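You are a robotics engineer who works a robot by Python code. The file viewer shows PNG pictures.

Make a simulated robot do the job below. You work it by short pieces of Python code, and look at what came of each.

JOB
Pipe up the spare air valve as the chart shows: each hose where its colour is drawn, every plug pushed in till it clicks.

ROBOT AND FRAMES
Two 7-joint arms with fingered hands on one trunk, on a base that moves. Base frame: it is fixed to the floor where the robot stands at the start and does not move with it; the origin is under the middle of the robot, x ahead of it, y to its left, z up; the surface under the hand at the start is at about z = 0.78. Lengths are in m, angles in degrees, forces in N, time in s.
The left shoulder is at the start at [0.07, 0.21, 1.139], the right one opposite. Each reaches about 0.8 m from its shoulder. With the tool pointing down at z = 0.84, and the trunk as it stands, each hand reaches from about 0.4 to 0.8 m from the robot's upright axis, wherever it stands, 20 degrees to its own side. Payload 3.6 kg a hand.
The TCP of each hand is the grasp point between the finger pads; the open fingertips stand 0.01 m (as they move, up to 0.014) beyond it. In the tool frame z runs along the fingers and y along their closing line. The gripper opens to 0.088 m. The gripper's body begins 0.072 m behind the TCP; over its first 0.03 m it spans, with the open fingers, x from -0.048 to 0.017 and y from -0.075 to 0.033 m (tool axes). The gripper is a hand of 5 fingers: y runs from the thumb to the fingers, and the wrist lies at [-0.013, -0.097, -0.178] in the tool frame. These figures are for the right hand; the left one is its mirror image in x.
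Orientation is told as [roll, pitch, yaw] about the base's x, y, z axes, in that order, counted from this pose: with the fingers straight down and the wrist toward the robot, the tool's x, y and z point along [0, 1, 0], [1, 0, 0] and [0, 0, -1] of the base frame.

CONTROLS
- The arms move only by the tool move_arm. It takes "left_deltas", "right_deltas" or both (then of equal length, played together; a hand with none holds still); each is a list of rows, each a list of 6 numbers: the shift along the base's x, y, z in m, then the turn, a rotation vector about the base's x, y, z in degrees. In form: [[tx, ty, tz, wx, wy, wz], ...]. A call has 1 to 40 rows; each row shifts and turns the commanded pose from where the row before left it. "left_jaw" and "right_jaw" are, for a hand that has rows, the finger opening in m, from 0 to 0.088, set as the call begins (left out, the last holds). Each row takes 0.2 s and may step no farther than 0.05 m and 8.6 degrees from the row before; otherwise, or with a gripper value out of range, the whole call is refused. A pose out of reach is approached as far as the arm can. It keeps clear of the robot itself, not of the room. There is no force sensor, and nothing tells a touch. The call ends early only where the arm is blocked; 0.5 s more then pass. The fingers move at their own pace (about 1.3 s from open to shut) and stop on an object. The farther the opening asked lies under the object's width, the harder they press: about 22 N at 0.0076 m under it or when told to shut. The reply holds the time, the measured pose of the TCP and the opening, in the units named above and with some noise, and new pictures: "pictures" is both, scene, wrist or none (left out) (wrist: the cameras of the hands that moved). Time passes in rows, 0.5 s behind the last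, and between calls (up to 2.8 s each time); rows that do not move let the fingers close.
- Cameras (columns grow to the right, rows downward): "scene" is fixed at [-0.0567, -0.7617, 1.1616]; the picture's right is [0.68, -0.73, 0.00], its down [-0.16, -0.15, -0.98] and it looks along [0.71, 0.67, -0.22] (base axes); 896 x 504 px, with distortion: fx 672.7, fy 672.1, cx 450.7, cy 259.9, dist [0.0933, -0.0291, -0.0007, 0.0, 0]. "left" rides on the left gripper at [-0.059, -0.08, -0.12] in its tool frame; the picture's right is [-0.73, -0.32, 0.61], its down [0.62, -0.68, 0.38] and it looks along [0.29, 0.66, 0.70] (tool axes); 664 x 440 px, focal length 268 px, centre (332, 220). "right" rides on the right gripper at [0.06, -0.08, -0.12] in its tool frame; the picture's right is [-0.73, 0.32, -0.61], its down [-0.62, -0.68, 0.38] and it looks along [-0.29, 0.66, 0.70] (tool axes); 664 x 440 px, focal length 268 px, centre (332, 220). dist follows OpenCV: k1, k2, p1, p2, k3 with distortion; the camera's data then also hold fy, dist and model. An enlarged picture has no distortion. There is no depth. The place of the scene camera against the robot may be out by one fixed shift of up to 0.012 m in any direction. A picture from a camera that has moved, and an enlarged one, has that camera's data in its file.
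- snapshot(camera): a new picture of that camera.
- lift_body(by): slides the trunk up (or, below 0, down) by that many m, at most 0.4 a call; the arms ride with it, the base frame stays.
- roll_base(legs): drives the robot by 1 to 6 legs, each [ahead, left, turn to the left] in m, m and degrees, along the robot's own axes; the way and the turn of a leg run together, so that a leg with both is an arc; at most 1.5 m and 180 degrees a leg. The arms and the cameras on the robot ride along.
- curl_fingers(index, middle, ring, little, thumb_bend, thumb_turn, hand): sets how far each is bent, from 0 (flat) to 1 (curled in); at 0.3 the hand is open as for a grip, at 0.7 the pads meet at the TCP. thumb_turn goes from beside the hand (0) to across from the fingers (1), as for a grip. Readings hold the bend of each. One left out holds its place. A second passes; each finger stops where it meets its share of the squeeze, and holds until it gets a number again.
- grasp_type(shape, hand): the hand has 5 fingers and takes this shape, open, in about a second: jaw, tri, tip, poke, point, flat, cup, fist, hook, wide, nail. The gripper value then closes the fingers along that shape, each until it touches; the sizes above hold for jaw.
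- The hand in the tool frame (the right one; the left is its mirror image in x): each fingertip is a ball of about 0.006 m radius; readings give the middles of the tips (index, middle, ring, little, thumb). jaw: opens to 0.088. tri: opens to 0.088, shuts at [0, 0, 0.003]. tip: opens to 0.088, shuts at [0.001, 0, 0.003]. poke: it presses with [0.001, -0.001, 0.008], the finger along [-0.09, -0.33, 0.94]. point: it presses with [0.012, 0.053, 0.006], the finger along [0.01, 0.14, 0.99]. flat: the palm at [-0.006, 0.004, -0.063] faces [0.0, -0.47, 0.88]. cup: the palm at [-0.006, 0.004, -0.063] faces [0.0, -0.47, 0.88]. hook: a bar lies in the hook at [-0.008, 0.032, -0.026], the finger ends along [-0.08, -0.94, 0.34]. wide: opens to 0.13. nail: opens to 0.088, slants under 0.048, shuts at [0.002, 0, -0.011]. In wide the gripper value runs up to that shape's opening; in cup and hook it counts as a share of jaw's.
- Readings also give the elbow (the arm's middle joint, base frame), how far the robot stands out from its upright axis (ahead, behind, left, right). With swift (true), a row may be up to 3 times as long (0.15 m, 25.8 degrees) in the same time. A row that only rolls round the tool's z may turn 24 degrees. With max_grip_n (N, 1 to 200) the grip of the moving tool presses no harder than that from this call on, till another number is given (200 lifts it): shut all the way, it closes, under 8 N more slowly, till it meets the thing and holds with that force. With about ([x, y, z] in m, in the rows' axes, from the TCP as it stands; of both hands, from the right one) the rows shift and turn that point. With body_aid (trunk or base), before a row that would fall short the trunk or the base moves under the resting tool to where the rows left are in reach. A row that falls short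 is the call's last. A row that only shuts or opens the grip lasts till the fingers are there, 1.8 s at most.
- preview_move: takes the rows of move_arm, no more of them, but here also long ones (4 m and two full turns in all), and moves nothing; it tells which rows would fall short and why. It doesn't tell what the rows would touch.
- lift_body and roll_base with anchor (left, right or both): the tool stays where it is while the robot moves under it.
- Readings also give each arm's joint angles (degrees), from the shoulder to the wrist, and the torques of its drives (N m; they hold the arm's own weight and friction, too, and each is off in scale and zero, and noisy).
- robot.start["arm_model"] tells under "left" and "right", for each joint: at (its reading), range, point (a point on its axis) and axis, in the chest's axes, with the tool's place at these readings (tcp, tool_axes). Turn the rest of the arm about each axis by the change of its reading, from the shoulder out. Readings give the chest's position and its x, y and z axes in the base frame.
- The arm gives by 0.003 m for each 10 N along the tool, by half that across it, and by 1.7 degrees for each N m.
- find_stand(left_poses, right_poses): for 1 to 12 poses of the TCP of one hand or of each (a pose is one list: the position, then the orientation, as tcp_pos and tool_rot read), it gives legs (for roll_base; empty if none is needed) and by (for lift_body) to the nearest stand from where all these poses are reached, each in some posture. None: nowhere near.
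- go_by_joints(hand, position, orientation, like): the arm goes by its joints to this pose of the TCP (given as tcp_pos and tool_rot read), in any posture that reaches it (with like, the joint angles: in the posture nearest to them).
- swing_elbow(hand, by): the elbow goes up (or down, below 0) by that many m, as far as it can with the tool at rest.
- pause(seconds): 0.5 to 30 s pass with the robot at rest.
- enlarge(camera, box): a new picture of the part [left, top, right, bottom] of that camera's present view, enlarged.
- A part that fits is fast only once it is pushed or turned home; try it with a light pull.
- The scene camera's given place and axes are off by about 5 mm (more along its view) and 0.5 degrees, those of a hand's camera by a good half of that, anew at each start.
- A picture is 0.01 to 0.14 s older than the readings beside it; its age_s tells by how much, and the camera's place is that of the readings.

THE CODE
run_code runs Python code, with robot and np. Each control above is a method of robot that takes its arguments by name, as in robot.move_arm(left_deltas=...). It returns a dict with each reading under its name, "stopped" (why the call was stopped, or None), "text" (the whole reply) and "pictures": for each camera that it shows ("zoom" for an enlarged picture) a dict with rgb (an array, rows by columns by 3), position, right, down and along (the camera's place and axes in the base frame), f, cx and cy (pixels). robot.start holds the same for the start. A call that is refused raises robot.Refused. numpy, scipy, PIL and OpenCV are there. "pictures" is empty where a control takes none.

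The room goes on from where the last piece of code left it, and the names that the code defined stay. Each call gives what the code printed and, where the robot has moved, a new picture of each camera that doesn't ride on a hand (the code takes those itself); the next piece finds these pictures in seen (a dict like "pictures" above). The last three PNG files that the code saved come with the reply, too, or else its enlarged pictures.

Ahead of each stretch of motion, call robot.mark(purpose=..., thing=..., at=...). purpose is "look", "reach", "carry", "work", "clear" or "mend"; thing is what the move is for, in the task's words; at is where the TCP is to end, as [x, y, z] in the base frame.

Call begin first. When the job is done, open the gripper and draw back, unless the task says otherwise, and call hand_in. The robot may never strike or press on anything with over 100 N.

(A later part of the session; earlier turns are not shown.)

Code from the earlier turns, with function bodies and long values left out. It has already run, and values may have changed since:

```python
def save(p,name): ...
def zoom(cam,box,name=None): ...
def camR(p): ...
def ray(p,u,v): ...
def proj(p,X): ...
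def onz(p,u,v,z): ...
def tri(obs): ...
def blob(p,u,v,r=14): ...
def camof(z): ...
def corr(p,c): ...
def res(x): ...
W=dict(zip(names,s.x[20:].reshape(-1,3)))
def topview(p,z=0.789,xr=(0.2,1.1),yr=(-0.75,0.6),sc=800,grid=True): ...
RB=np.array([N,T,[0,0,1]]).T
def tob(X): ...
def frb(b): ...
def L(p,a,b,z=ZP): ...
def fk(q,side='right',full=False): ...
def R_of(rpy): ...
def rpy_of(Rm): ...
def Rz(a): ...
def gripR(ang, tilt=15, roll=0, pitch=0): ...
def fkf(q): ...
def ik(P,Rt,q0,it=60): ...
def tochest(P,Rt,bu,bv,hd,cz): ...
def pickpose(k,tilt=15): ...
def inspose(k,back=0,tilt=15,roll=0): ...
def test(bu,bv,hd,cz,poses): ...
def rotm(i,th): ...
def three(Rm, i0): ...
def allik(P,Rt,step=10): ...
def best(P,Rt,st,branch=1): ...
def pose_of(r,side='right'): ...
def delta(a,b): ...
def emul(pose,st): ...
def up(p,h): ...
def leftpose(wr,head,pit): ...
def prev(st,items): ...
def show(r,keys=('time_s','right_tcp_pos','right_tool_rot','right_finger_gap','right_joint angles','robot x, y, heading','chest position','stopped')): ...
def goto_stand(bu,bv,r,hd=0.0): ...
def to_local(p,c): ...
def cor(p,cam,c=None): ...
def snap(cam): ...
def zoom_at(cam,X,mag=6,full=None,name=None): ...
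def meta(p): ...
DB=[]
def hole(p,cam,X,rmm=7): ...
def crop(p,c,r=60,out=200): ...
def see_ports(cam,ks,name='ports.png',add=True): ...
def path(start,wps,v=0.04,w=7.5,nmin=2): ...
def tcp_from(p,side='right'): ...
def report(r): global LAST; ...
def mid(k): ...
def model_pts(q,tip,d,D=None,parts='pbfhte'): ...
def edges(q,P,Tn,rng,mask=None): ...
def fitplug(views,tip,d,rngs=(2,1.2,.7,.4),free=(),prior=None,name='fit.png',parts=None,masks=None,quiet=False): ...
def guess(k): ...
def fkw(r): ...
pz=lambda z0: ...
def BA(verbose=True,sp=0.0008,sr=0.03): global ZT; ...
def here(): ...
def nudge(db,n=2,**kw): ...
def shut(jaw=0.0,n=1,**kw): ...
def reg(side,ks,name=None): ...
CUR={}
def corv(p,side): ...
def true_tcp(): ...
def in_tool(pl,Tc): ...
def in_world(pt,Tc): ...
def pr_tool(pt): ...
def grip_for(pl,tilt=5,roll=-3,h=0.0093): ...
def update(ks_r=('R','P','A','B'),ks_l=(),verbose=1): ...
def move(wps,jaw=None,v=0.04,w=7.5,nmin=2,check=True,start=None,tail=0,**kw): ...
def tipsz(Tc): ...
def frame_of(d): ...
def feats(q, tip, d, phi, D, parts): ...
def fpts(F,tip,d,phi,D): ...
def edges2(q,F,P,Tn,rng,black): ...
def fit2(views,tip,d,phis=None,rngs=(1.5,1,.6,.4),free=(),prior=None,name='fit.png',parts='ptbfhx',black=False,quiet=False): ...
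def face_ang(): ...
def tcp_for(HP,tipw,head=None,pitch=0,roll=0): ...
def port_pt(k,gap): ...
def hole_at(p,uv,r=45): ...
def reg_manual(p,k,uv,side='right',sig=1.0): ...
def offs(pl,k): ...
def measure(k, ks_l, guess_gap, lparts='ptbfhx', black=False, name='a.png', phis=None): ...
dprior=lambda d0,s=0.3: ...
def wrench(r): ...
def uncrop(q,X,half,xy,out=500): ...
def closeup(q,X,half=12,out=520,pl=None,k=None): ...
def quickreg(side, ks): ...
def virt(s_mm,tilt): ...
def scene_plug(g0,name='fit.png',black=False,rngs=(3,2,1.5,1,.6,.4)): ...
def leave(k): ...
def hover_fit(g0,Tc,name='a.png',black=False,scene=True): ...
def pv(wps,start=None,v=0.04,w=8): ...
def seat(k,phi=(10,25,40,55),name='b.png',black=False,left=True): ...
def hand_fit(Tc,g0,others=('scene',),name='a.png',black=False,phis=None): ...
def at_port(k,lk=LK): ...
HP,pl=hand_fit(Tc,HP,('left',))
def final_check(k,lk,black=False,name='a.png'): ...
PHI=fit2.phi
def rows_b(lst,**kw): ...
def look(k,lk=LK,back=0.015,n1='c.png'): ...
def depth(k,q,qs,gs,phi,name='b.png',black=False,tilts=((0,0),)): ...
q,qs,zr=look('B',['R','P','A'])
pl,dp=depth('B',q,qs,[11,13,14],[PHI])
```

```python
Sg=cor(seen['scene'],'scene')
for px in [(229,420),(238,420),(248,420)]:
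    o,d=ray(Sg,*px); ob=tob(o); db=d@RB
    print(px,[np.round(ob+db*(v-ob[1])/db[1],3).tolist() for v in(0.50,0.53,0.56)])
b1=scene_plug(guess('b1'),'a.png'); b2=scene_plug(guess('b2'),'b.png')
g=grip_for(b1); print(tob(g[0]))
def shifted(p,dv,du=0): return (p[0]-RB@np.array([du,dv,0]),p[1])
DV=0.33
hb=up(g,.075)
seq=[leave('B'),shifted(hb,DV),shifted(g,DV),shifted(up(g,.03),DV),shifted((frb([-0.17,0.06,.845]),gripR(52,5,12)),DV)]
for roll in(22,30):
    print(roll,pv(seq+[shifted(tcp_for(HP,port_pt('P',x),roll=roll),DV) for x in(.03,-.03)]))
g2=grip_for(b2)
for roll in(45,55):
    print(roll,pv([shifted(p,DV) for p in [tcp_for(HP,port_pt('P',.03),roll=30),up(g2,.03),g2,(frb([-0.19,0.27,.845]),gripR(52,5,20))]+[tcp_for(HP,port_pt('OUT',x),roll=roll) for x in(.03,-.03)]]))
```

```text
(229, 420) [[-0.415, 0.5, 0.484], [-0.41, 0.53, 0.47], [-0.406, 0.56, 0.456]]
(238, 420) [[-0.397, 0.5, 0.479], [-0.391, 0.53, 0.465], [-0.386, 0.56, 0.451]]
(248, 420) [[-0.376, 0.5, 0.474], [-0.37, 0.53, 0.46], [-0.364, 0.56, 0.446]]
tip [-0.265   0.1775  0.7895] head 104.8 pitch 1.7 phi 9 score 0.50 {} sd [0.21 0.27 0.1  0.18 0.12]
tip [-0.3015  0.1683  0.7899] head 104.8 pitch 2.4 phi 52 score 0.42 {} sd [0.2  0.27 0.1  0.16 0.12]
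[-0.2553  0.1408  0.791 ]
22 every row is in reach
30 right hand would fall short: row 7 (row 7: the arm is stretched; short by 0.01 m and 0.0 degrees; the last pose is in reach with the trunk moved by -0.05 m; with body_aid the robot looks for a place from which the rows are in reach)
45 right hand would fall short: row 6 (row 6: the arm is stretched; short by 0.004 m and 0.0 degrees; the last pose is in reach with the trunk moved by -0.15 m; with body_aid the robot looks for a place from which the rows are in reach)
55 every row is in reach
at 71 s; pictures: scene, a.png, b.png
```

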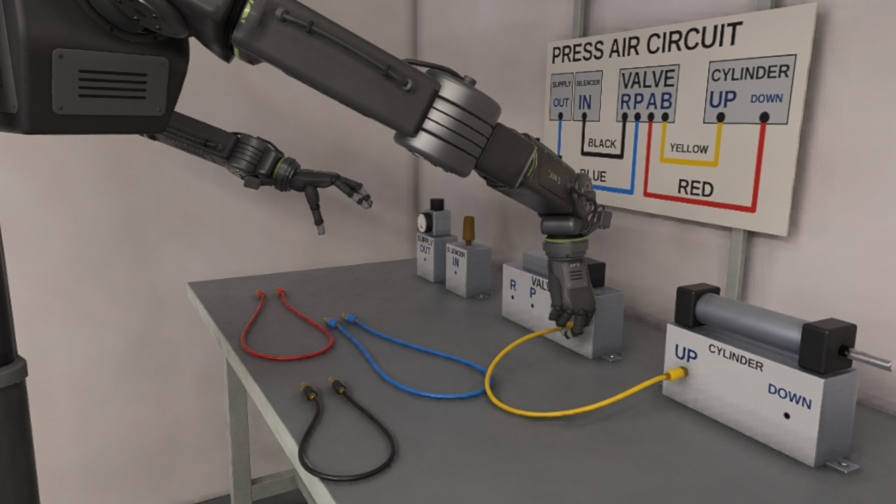

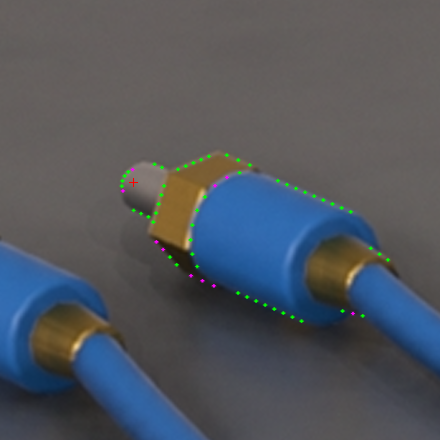

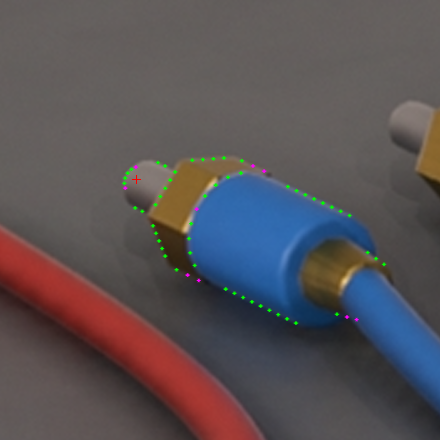

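```python
DU=0.016
sh=lambda p:shifted(p,DV,DU)
k1=scene_plug(guess('k1'),'a.png',black=True); k2=scene_plug(guess('k2'),'b.png',black=True)
gk1,gk2=grip_for(k1),grip_for(k2)
ins=lambda k,roll:[tcp_for(HP,port_pt(k,x),roll=roll) for x in(.03,-.03)]
print(pv([leave('B')]+[sh(p) for p in [hb,g,(frb([-0.17,0.06,.845]),gripR(52,5,12))]+ins('P',25)+[up(g2,.03),g2,(frb([-0.19,0.27,.845]),gripR(52,5,20))]+ins('OUT',50)]))
print(pv([sh(p) for p in ins('OUT',50)[:1]+[up(gk1,.03),gk1,(frb([-0.22,-0.04,.855]),gripR(45,5,12))]+ins('R',25)+[up(gk2,.03),gk2,(frb([-0.22,0.08,.855]),gripR(45,5,20))]+ins('IN',42)]))
robot.mark(purpose='clear',thing='yellow plug in valve B',at=leave('B')[0].tolist())
r=robot.move_arm(right_deltas=[[0.]*6],right_jaw=0.026); LAST=r
robot.mark(purpose='reach',thing='blue hose, first plug',at=g[0].tolist())
w1=leave('B')
r=move([w1,(frb([-0.14,-0.175,.885]),gripR(45,5,15)),sh(hb)],v=0.035,w=7.8)
r=robot.swing_elbow(hand='left',by=-0.16); print(r['left_elbow'],r['left_joint angles'],r['stands out'],r['stopped'],r['left_tcp_pos']); LAST=r
print('left elbow bench offset',tob(r['left_elbow'])-tob(r['chest position']))
```

```text
tip [-0.3789 -0.0961  0.7903] head 91.6 pitch 3.1 phi 8 score 0.27 {} sd [0.16 0.22 0.11 0.13 0.15]
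tip [-0.4178 -0.0963  0.7904] head 91.3 pitch 3.3 phi 1 score 0.22 {} sd [0.15 0.22 0.11 0.13 0.16]
every row is in reach
right hand would fall short: row 2, 3, 4, 7, 8 (row 2: joint 3, 7 at its end (1 is at the shoulder); short by 0.03 m and 5.0 degrees; another posture of the arm reaches the last pose; with body_aid the robot looks for a place from which the rows are in reach)
t 76.3 stopped None gap 0.0263 q [36.8, 84.8, -94.1, 128.7, -11.4, -43.0, 104.8] chest z 1.2765
  tcp bench [-0.2729 -0.1902  0.8654] minus cmd (bench mm) [-1.6 -1.  -0.6] deg [ 0.15  0.01 -0.12] read-cam [0.6 1.1 0.6]
[0.3554, 0.4799, 1.0121] [10.4, 28.3, -21.3, 106.2, 65.8, -43.6, -36.6] [0.567, 0.267, 0.419, 0.58] None [0.7182, 0.216, 0.955]
left elbow bench offset [ 0.025   0.3768 -0.2649]
at 79 s; pictures: scene, a.png, b.png
```

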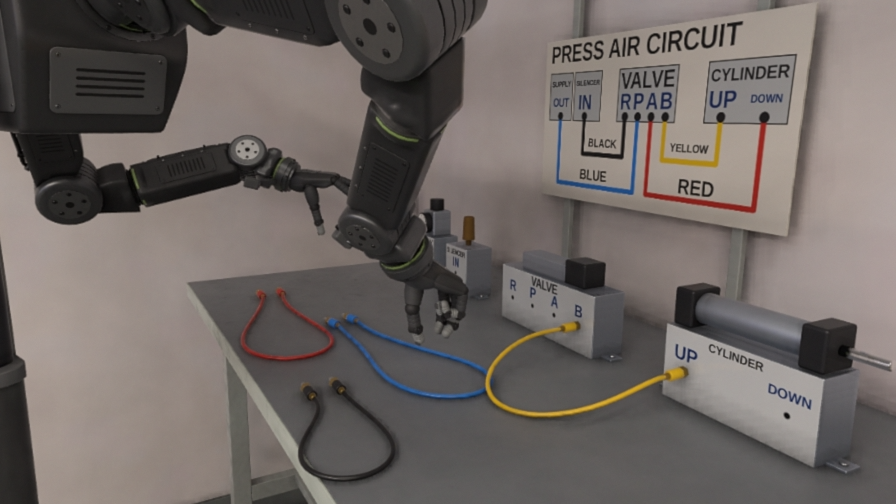

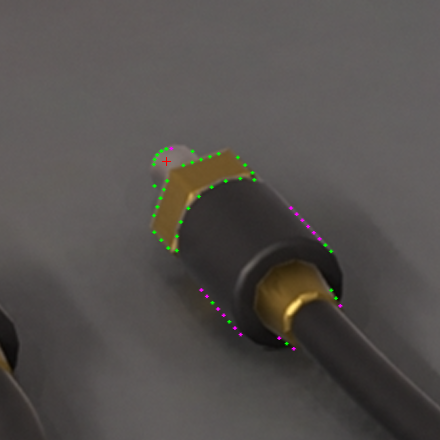

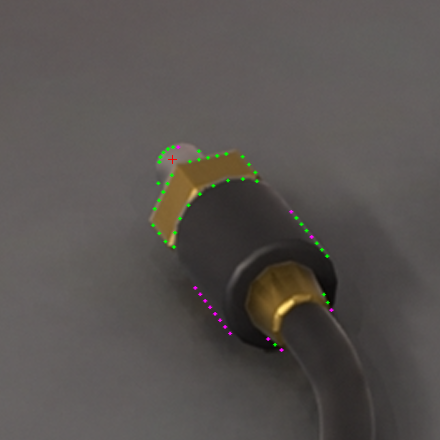

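```python
cb=tob([*LAST['robot x, y, heading'][:2],0]); print(cb)
r=goto_stand(cb[0]+DU,cb[1]+DV,LAST); show(r); LAST=r; print(r['stands out'])
r=robot.pause(seconds=0.5); report(r)
save(snap('right'),'a.png'); save(snap('left'),'b.png')
```

```text
[-0.6899 -0.0006  0.    ]
{'time_s': 80.9, 'right_tcp_pos': [0.6627, 0.1236, 0.8646], 'right_tool_rot': [5.4, -3.1, -4.5], 'right_finger_gap': 0.0263, 'right_joint angles': [36.8, 84.8, -94.1, 128.6, -11.4, -42.9, 104.9], 'robot x, y, heading': [0.33, 0.4356, -0.4], 'chest position': [0.3317, 0.4354, 1.2778], 'stopped': None}
[0.566, 0.267, 0.417, 0.582]
t 81.4 stopped None gap 0.0263 q [36.9, 84.8, -94.1, 128.6, -11.4, -42.9, 104.8] chest z 1.2781
  tcp bench [-0.2573  0.1379  0.8653] minus cmd (bench mm) [ 14.  327.1  -0.7] deg [ 0.27  0.12 -0.53] read-cam [ 0.3 -0.2  0.3]
at 81 s; pictures: scene, a.png, b.png
```

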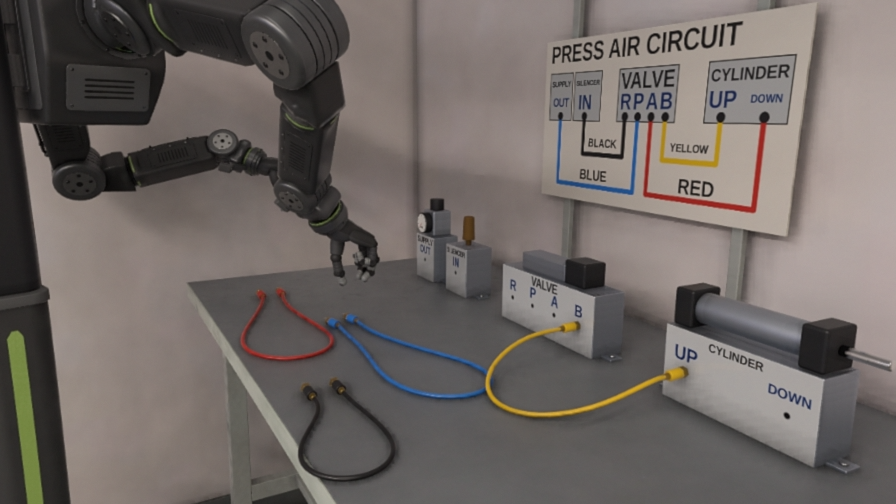

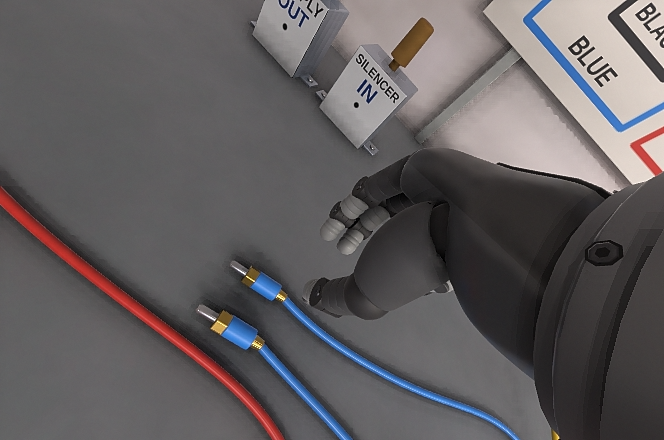

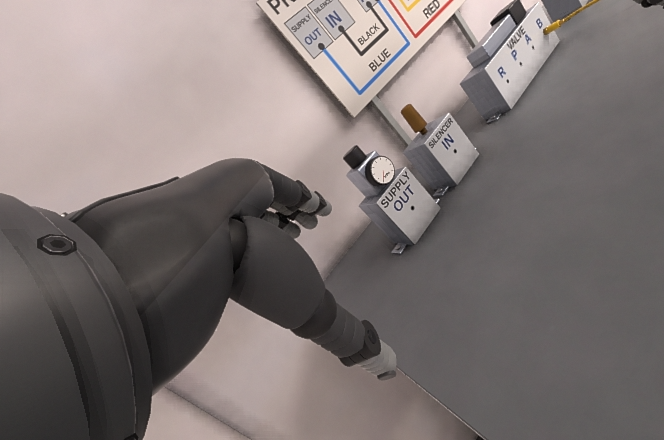

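```python
Tc=update(('OUT','IN'),('OUT','IN','R','P','A'),1)
seat('B',name='c.png',left=False)
b1=hover_fit(b1,Tc,'a.png'); b2=hover_fit(b2,Tc,'b.png')
g=grip_for(b1,h=0.009); g2=grip_for(b2)
print(pv([g,up(g,.03),(frb([-0.17,0.06,.845]),gripR(52,5,12))]+ins('P',25),Tc))
```

```text
right OUT [-2.  -0.9] 780
right IN [-2.8 -1.2] 741
left OUT [ 2.7 -3.9] 423
left IN [ 2.2 -3.9] 326
left R [ 1.4 -3.7] 235
left P [ 1.2 -3.8] 213
left A [ 1.  -3.7] 199
cost 28.3 n 162 ZT 0.7818+-0.0008 zport 0.8258 ang -18.39 px max 2.5
scene [ 9.5  10.92  1.84 -0.04  0.26 -0.34] [1.38 2.3  1.49 0.09 0.07 0.17]
left [-0.41 -0.17  0.92 -0.05  0.02 -0.03] [0.87 0.72 0.86 0.08 0.05 0.04]
right [-1.71  6.07  0.4   0.16 -0.27 -0.07] [0.41 0.39 0.74 0.05 0.06 0.05]
('left', 49) true [-0.2167  0.5671  0.9548] true-cam [ 0.5  1.  -0.3] true-read [-0.3 -0.2  0.3] [-0.    0.01  0.02]
('right', 48) true [-0.2573  0.1374  0.8655] true-cam [ 0.  -0.5  0.3] true-read [-0.3 -0.4 -0.1] [-0.  0. -0.]
{'OUT': [-0.0009, 0.376, 0.8258], 'IN': [-0.0005, 0.2361, 0.8258], 'R': [0.0001, 0.0262, 0.8258], 'P': [0.0003, -0.0338, 0.8258], 'A': [0.0004, -0.0938, 0.8258], 'B': [0.0006, -0.1538, 0.8258], 'UP': [0.0011, -0.3636, 0.8258], 'DOWN': [0.0015, -0.5034, 0.8258]}
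B tip from hole (mm) u 13.9 v 0.3 z 0.4; head 1.0 pitch 1.6
tip [-0.2638  0.1802  0.7891] head 104.5 pitch 2.3 phi 10 score 0.51 {} sd [0.02 0.03 0.03 0.08 0.1 ]
tip [-0.3002  0.171   0.7889] head 103.9 pitch 2.1 phi 50 score 0.45 {} sd [0.02 0.03 0.03 0.07 0.11]
every row is in reach
at 81 s; pictures: scene, c.png, a.png, b.png
```

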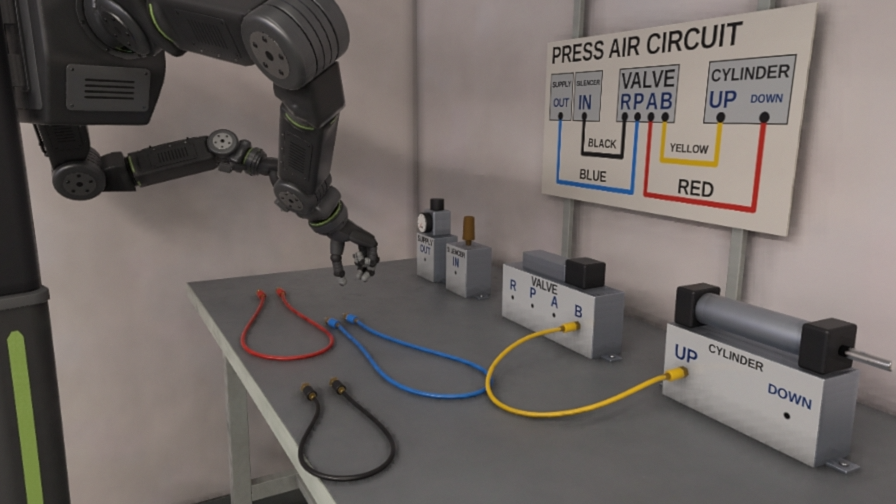

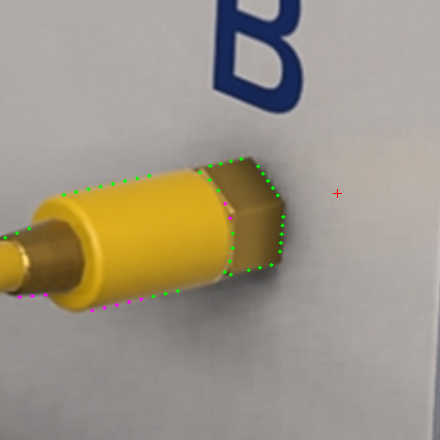

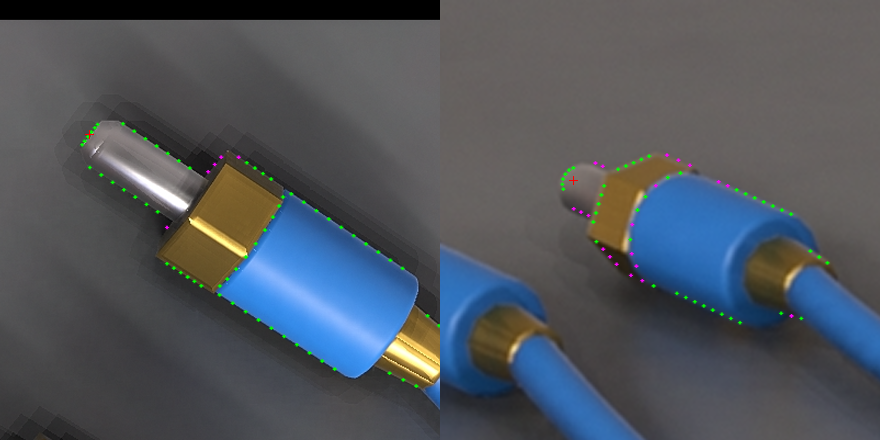

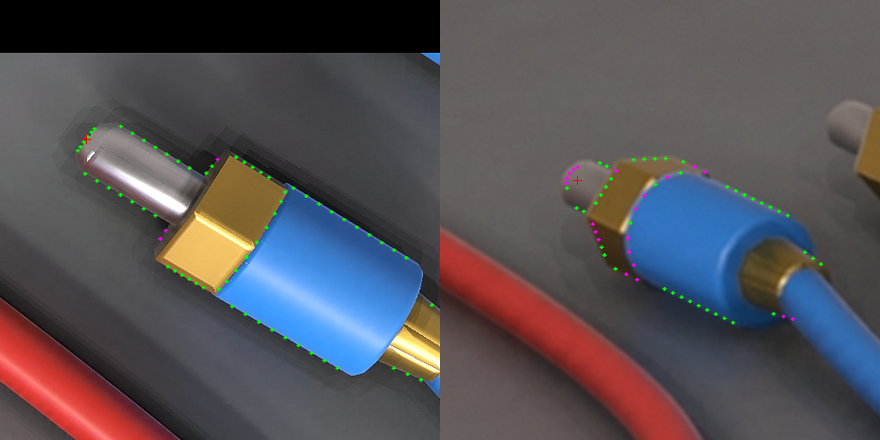

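```python
def descend(g,Tc,ks):
    r=move([up(g,.022),up(g,.005),g],v=0.014,start=Tc,tail=0)
    T2=update(ks,verbose=0); e=(T2[0]-g[0]); print('true-goal bench',np.round(e@RB*1000,1),'tool',np.round(T2[1].T@e*1000,1),r['right_fingertips']); tipsz(T2)
    zoom('right',[255,205,381,304],'a.png'); return T2
Tc=descend(g,Tc,('OUT','IN'))
```

```text
t 83.3 stopped None gap 0.0264 q [30.6, 73.5, -94.0, 114.4, -21.1, -41.5, 113.2] chest z 1.2781
  tcp bench [-0.2545  0.1452  0.7914] minus cmd (bench mm) [-0.2  1.8  0.7] deg [ 0.3   0.07 -0.28] read-cam [ 0.6 -0.3 -0.3]
right IN [-4.6 -5.7] 1157
true-goal bench [0.3 0.8 0.5] tool [ 0.8  0.5 -0.4] [[0.0075, 0.0186, 0.0033], [-0.0076, 0.02, 0.0029], [-0.0207, -0.0047, -0.0467], [-0.03, -0.0058, -0.0528], [0.0004, -0.0199, 0.0029]]
tip centres over table mm [7.9 6.9 5.6]
at 83 s; pictures: scene, ports.png, a.png
```

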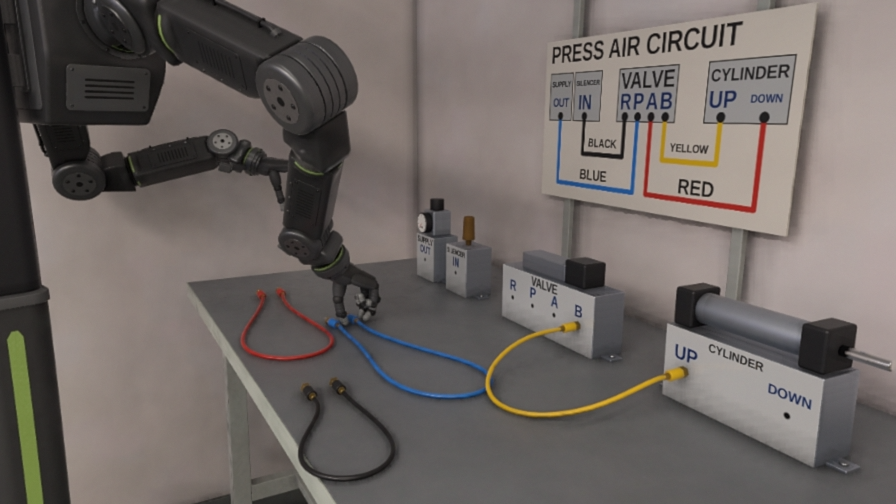

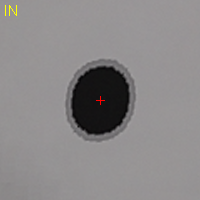

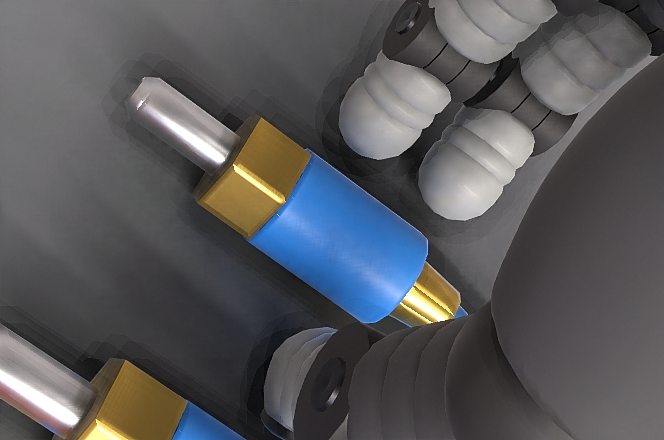

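```python
HP0=(np.array([.0374,-.006,.0068]),np.array([.992,-.1,.08])/np.linalg.norm([.992,-.1,.08]))
def grab(thing,k,roll,ks,dz=-0.0007,black=False,lift=.03):
    global LAST
    r=robot.move_arm(right_deltas=[[0,0,dz,0,0,0],[0.]*6,[0.]*6],right_jaw=0.0,max_grip_n=9); report(r); ft=r['right_fingertips']; print(ft[0],ft[1],ft[4])
    zoom('right',[255,205,381,304],'b.png')
    assert ft[0][1]-ft[4][1]>0.0185,'grip too narrow'
    robot.mark(purpose='carry',thing=thing,at=tcp_for(HP0,port_pt(k,.003),roll=roll)[0].tolist())
    h=here(); r=move([up(h,lift)],v=0.01,start=h); ft=r['right_fingertips']; print(ft[0],ft[1],ft[4])
    T2=update(ks,verbose=0); H,pl=hand_fit(T2,HP0,black=black); return T2,H
Tc,HP=grab('blue hose, first plug to valve P','P',25,('OUT','IN'))
```

```text
t 85.1 stopped None gap 0.0089 q [30.5, 73.5, -94.0, 114.1, -21.1, -41.3, 113.3] chest z 1.2781
  tcp bench [-0.254   0.1432  0.7909] minus cmd (bench mm) [ 0.3 -0.2  0.2] deg [ 0.16  0.1  -0.34] read-cam [-0.6 -0.7 -0.2]
[0.0068, 0.0096, 0.0033] [-0.0074, 0.0082, 0.0027] [0.0001, -0.0119, 0.0017]
t 86.7 stopped None gap 0.0088 q [32.0, 77.6, -93.2, 120.3, -17.2, -42.6, 109.5] chest z 1.2781
  tcp bench [-0.2559  0.1431  0.8204] minus cmd (bench mm) [-1.6  0.5 -0.3] deg [-0.06 -0.04 -0.01] read-cam [-0.6  0.8 -0. ]
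[0.0068, 0.0096, 0.0033] [-0.0074, 0.0082, 0.0027] [0.0001, -0.0119, 0.0017]
right IN [4.  0.9] 983
tip [-0.2674  0.1808  0.8171] head 106.5 pitch 0.2 phi 7 score 0.42 {} sd [0.05 0.03 0.05 0.14 0.14]
in tool: tip mm [38.3 -1.7  6.4] tilt 4.8 yaw -2.3
at 87 s; pictures: scene, b.png, ports.png, a.png
```

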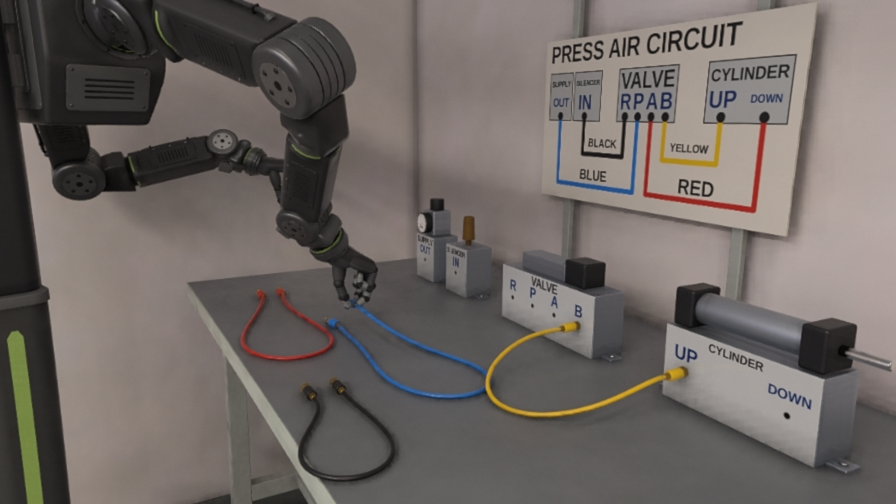

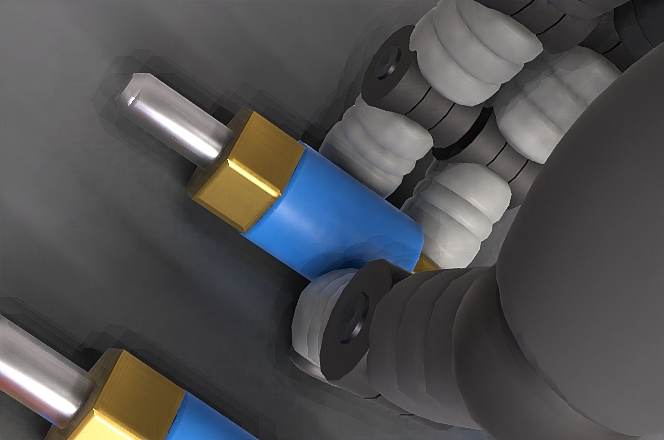

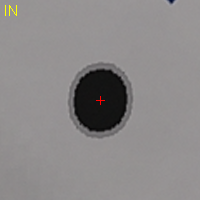

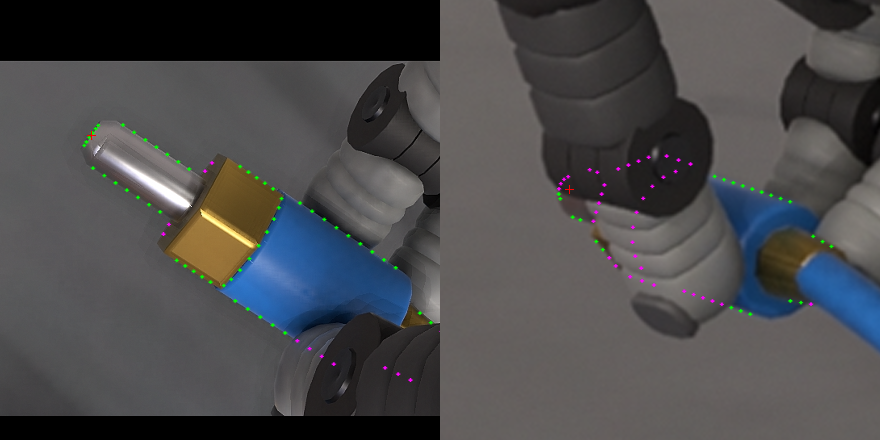

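```python
ROLL=25; KP='P'
def to_port(k,roll,mids,Tc,lk,gap=0.033,v=0.025):
    global ROLL,KP; ROLL=roll; KP=k
    hv=tcp_for(HP,port_pt(k,gap),pitch=0.5,roll=roll)
    t_=pv(mids+[hv,tcp_for(HP,port_pt(k,-0.03),pitch=.5,roll=roll)],Tc); print(t_); assert 'every row' in t_
    r=move(mids+[hv],v=v,w=7,start=Tc,tail=1); print(r['right_fingertips'])
    zh,uv=at_port(k,lk); zoom_at('left',port_pt(k,.035),6,name='a.png'); return zh,uv
zh,uv=to_port('P',25,[(frb([-0.14,0.07,.845]),gripR(50,5,12))],Tc,['OUT','IN','R'])
```

```text
every row is in reach
t 91.3 stopped None gap 0.0087 q [47.4, 65.1, -75.8, 64.1, 70.5, -61.6, 117.5] chest z 1.2765
  tcp bench [-0.0687 -0.0366  0.8281] minus cmd (bench mm) [ 2.7 -1.2 -0.3] deg [-0.05  0.16  0.28] read-cam [0.3 0.5 1.1]
[[0.0064, 0.0108, 0.0026], [-0.0074, 0.0082, 0.0027], [-0.0203, -0.0045, -0.0543], [-0.0303, -0.0058, -0.0576], [0.0001, -0.0119, 0.0017]]
left reg mm [-0.5  0.9  0.2] max res px 0.2
predicted [331.0466 219.0928]
at 91 s; pictures: scene, b.png, c.png, a.png
```

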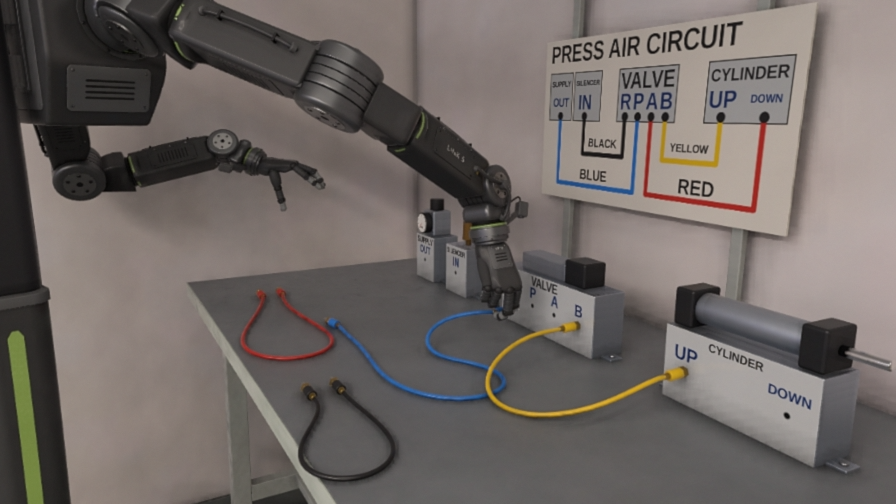

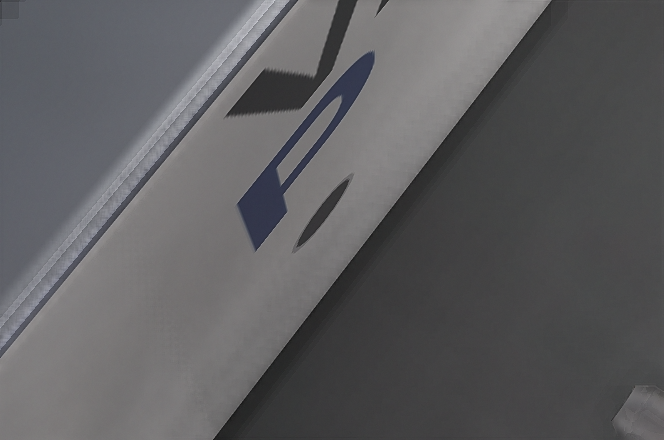

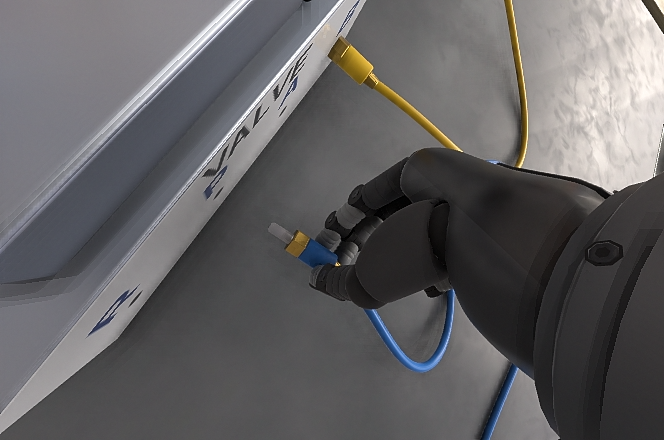

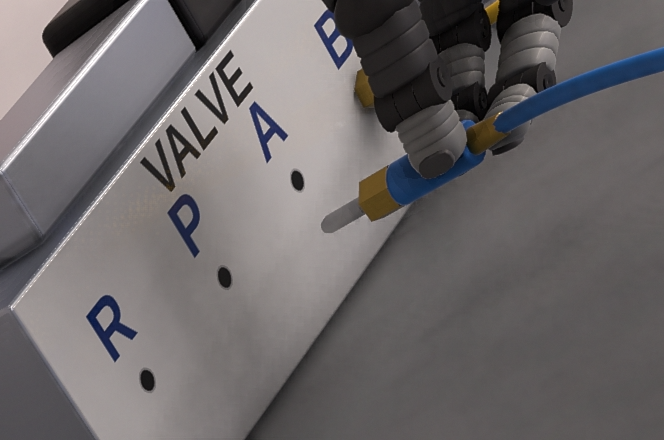

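```python
def align(k,uv0,lk,extra=(),black=False):
    global HP,PHI
    reg_manual(zh,k,uv0); off=np.array(DB[-1][3:5])-uv
    for k2 in extra:
        z2=zoom_at('right',W[k2],6); p2=proj(cor(z2,'right'),W[k2])+off; c,ar=hole_at(z2,p2); print('  extra',k2,np.round(c-p2,1),ar)
        if np.linalg.norm(c-p2)<8: DB.append((k2,'right',meta(z2),c[0],c[1],1.0,CUR['right'][1]))
    reg('left',lk,'portsl.png'); BA(0); T2=true_tcp()
    HP,pl=hand_fit(T2,HP,('left',),black=black,name='c.png'); PHI=fit2.phi; offs(pl,k); return T2
def approach(k,Tc,lk,black=False):
    tg=tcp_for(HP,port_pt(k,0.003),pitch=0.5,roll=ROLL)
    r=move([tg],v=0.008,start=Tc,tail=1); print(r['right_joint torques'])
    return final_check(k,lk,black)
Tc=align('P',(323,212),['OUT','IN','R','P','A'],('R','A'))
```

```text
hole P [322.9547 213.0479] 794
  extra R [-2.2  0.1] 1216
  extra A [1.3 0.5] 564
left OUT [ 2.  -3.5] 414
left IN [ 1.8 -3.7] 326
left R [ 1.3 -3.6] 237
left P [ 1.2 -3.6] 211
left A [ 1.  -3.6] 195
tip [-0.0303 -0.0347  0.8243] head 0.5 pitch -1.7 phi 38 score 0.54 {} sd [0.02 0.02 0.02 0.08 0.08]
in tool: tip mm [38.5 -1.2  7.7] tilt 6.6 yaw -1.5
tip from hole (mm) u -30.8 v -0.9 z -1.6; head 0.3 pitch -1.7
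at 91 s; pictures: portsl.png, c.png
```

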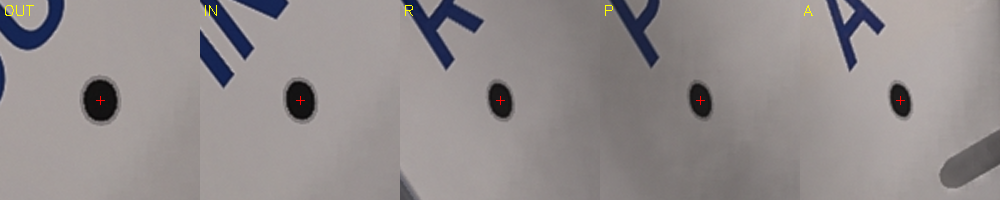

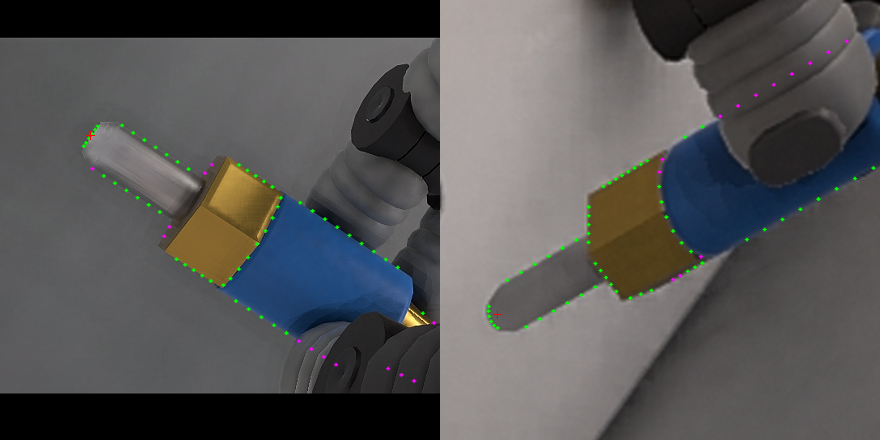

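```python
LK=['OUT','IN','R']
pl,e=approach('P',Tc,LK)
```

```text
t 93.0 stopped None gap 0.0087 q [49.0, 60.8, -74.6, 56.9, 70.0, -60.7, 114.9] chest z 1.2765
  tcp bench [-0.0423 -0.0335  0.8288] minus cmd (bench mm) [-0.7  1.8  0.5] deg [-0.02  0.16 -0.17] read-cam [-0.3 -0.6 -0.4]
[8.83, 9.06, 4.17, -0.23, -0.24, 0.05, -0.06]
left reg mm [-0.5  0.9  0.3] max res px 0.1
by readings: tip from hole (mm) u -3.7 v 1.2 z 0.1; head -0.2 pitch 0.3
by pictures: tip from hole (mm) u -3.4 v 1.6 z 0.0; head 0.7 pitch 0.6
at 93 s; pictures: scene, a.png, b.png
```

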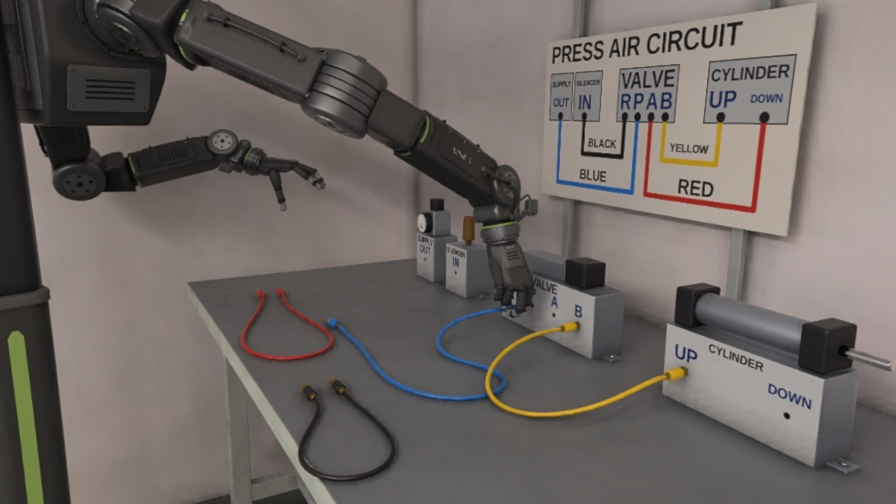

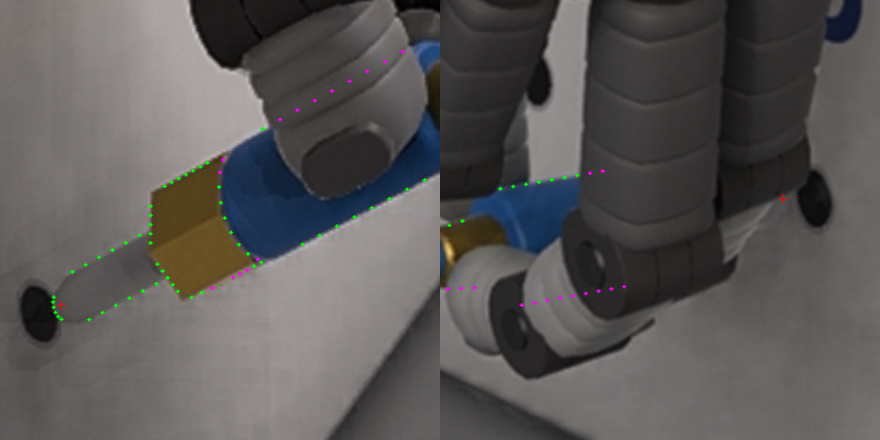

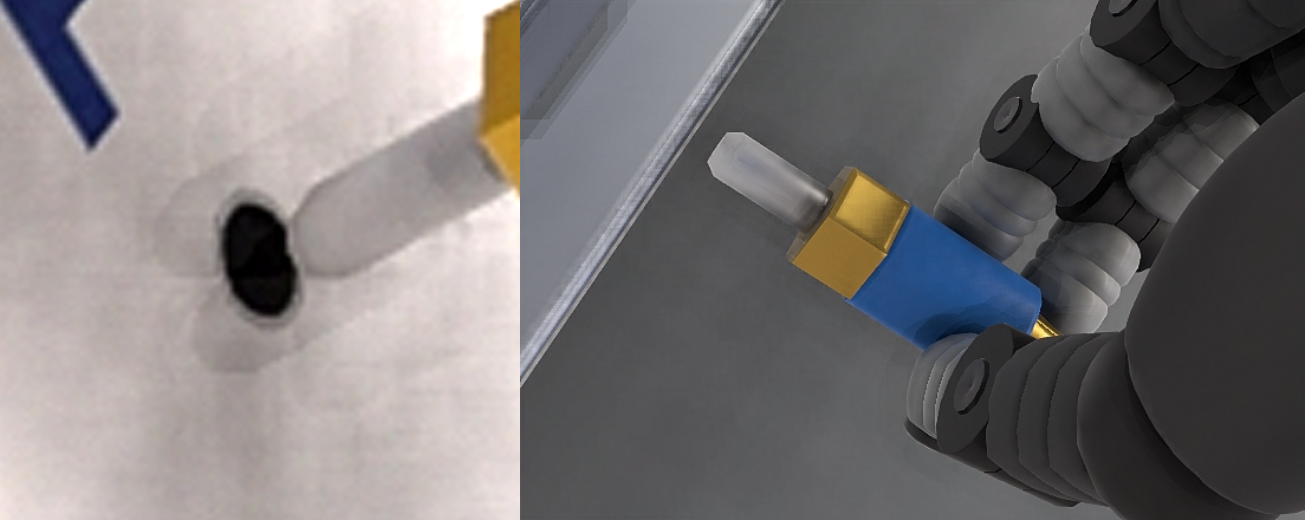

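```python
def enter(k,e,thing,black=False):
    robot.mark(purpose='work',thing=thing,at=tcp_for(HP,port_pt(k,-0.014),pitch=.5,roll=ROLL)[0].tolist())
    L_=-e[0]+6.5; r=rows_b([[1,-e[1],-e[2]]]+[[(L_-1)/4,0,0]]*4)
    q,qs,zr=look(k,LK); pl,dp=depth(k,q,qs,[1,3,5,7],[PHI],black=black); pr_tool(in_tool(pl,here())); return dp
dp=enter('P',[-3.5,1.4,0],'push blue plug into valve P')
```

```text
t 94.5 stopped None gap 0.0085 q [49.9, 58.5, -74.1, 52.0, 70.5, -60.8, 111.9] chest z 1.2766
  tcp bench [-0.0347 -0.0372  0.8279] minus cmd (bench mm) [-3.  -0.5 -0.4] deg [-0.09  0.34 -0.16] read-cam [ 1.1 -0.4 -0.8]
  read moved [ 8.9 -3.  -1.3] asked [10.  -1.4  0. ] torques [12.05, 7.76, 4.97, -0.65, -0.34, 0.91, 0.0] tips [[0.0076, 0.0109, 0.003], [-0.0067, 0.009, 0.0029]] [-0.0011, -0.0109, 0.0018]
left reg mm [-0.5  0.9  0.3] max res px 0.1
tip from hole (mm) u 4.1 v 0.1 z -0.0; head 2.6 pitch 1.8
   phi 38 points 75
in tool: tip mm [37.7 -3.6  7.4] tilt 6.3 yaw -4.6
at 94 s; pictures: scene, c.png, b.png
```

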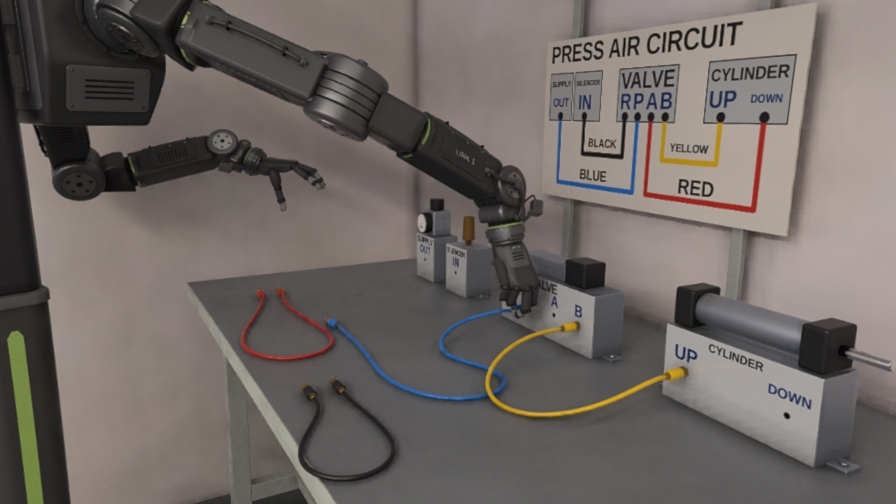

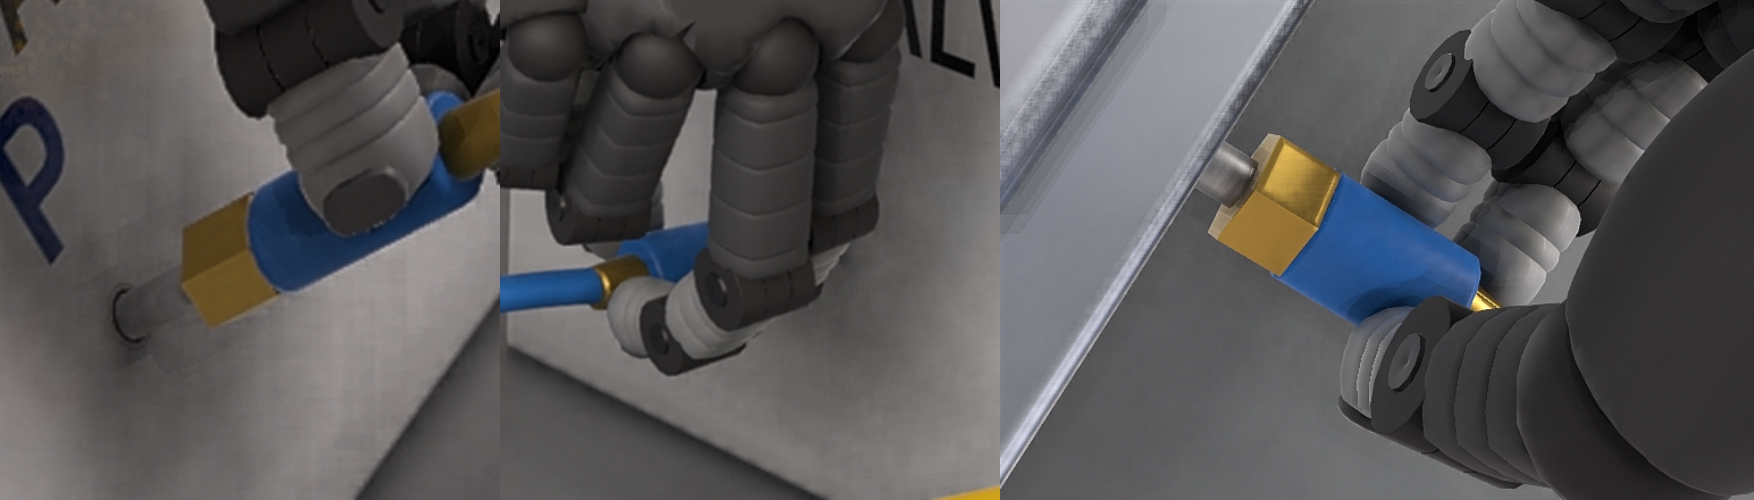

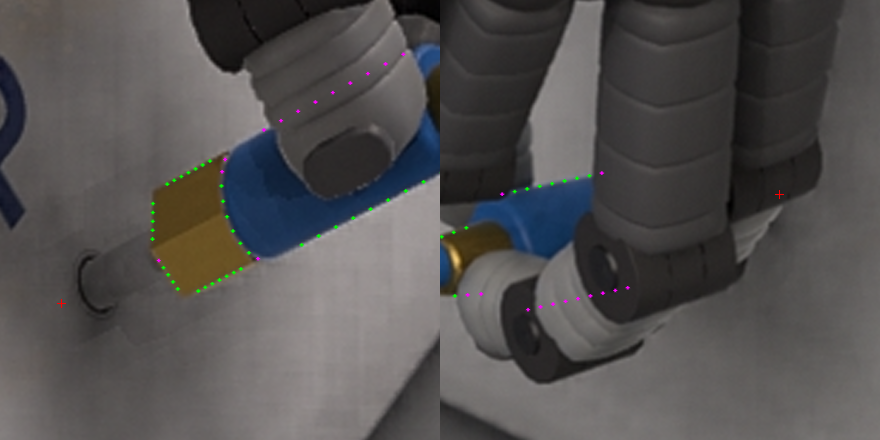

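```python
def press(k,dp,dv=0,dz=0,extra=13,black=False):
    L_=14-dp+extra; r=rows_b([[1,dv/2,dz/2],[2,dv/2,dz/2]]+[[(L_-4.5)/6,0.1,0]]*6+[[1.5,0,0],[0,0,0]],right_jaw=0.0,max_grip_n=17)
    q,qs,zr=look(k,LK); pl,dp=depth(k,q,qs,[10,12,14],[PHI],black=black); H=in_tool(pl,here()); pr_tool(H); return dp,H
dp,Hq=press('P',dp,1.2,0.7)
```

```text
t 96.6 stopped None gap 0.0085 q [53.7, 53.0, -76.7, 41.5, 73.3, -61.0, 106.5] chest z 1.2767
  tcp bench [-0.0197 -0.0356  0.8291] minus cmd (bench mm) [-10.9  -0.8   0.1] deg [-0.22  0.74 -0.41] read-cam [ 1.2 -0.3 -1.6]
  read moved [15.   1.7  0.4] asked [22.9  1.8  0.7] torques [22.87, 3.98, 8.5, 0.27, -0.58, 5.27, 0.51] tips [[0.0076, 0.0109, 0.003], [-0.0087, 0.0091, 0.0035]] [-0.0034, -0.0087, 0.0002]
left reg mm [-0.8  0.1  0. ] max res px 0.2
tip from hole (mm) u 14.1 v -0.1 z 0.5; head 1.1 pitch 1.7
   phi 42 points 79
in tool: tip mm [32.8 -2.   6. ] tilt 5.6 yaw -3.7
at 97 s; pictures: scene, c.png, b.png
```

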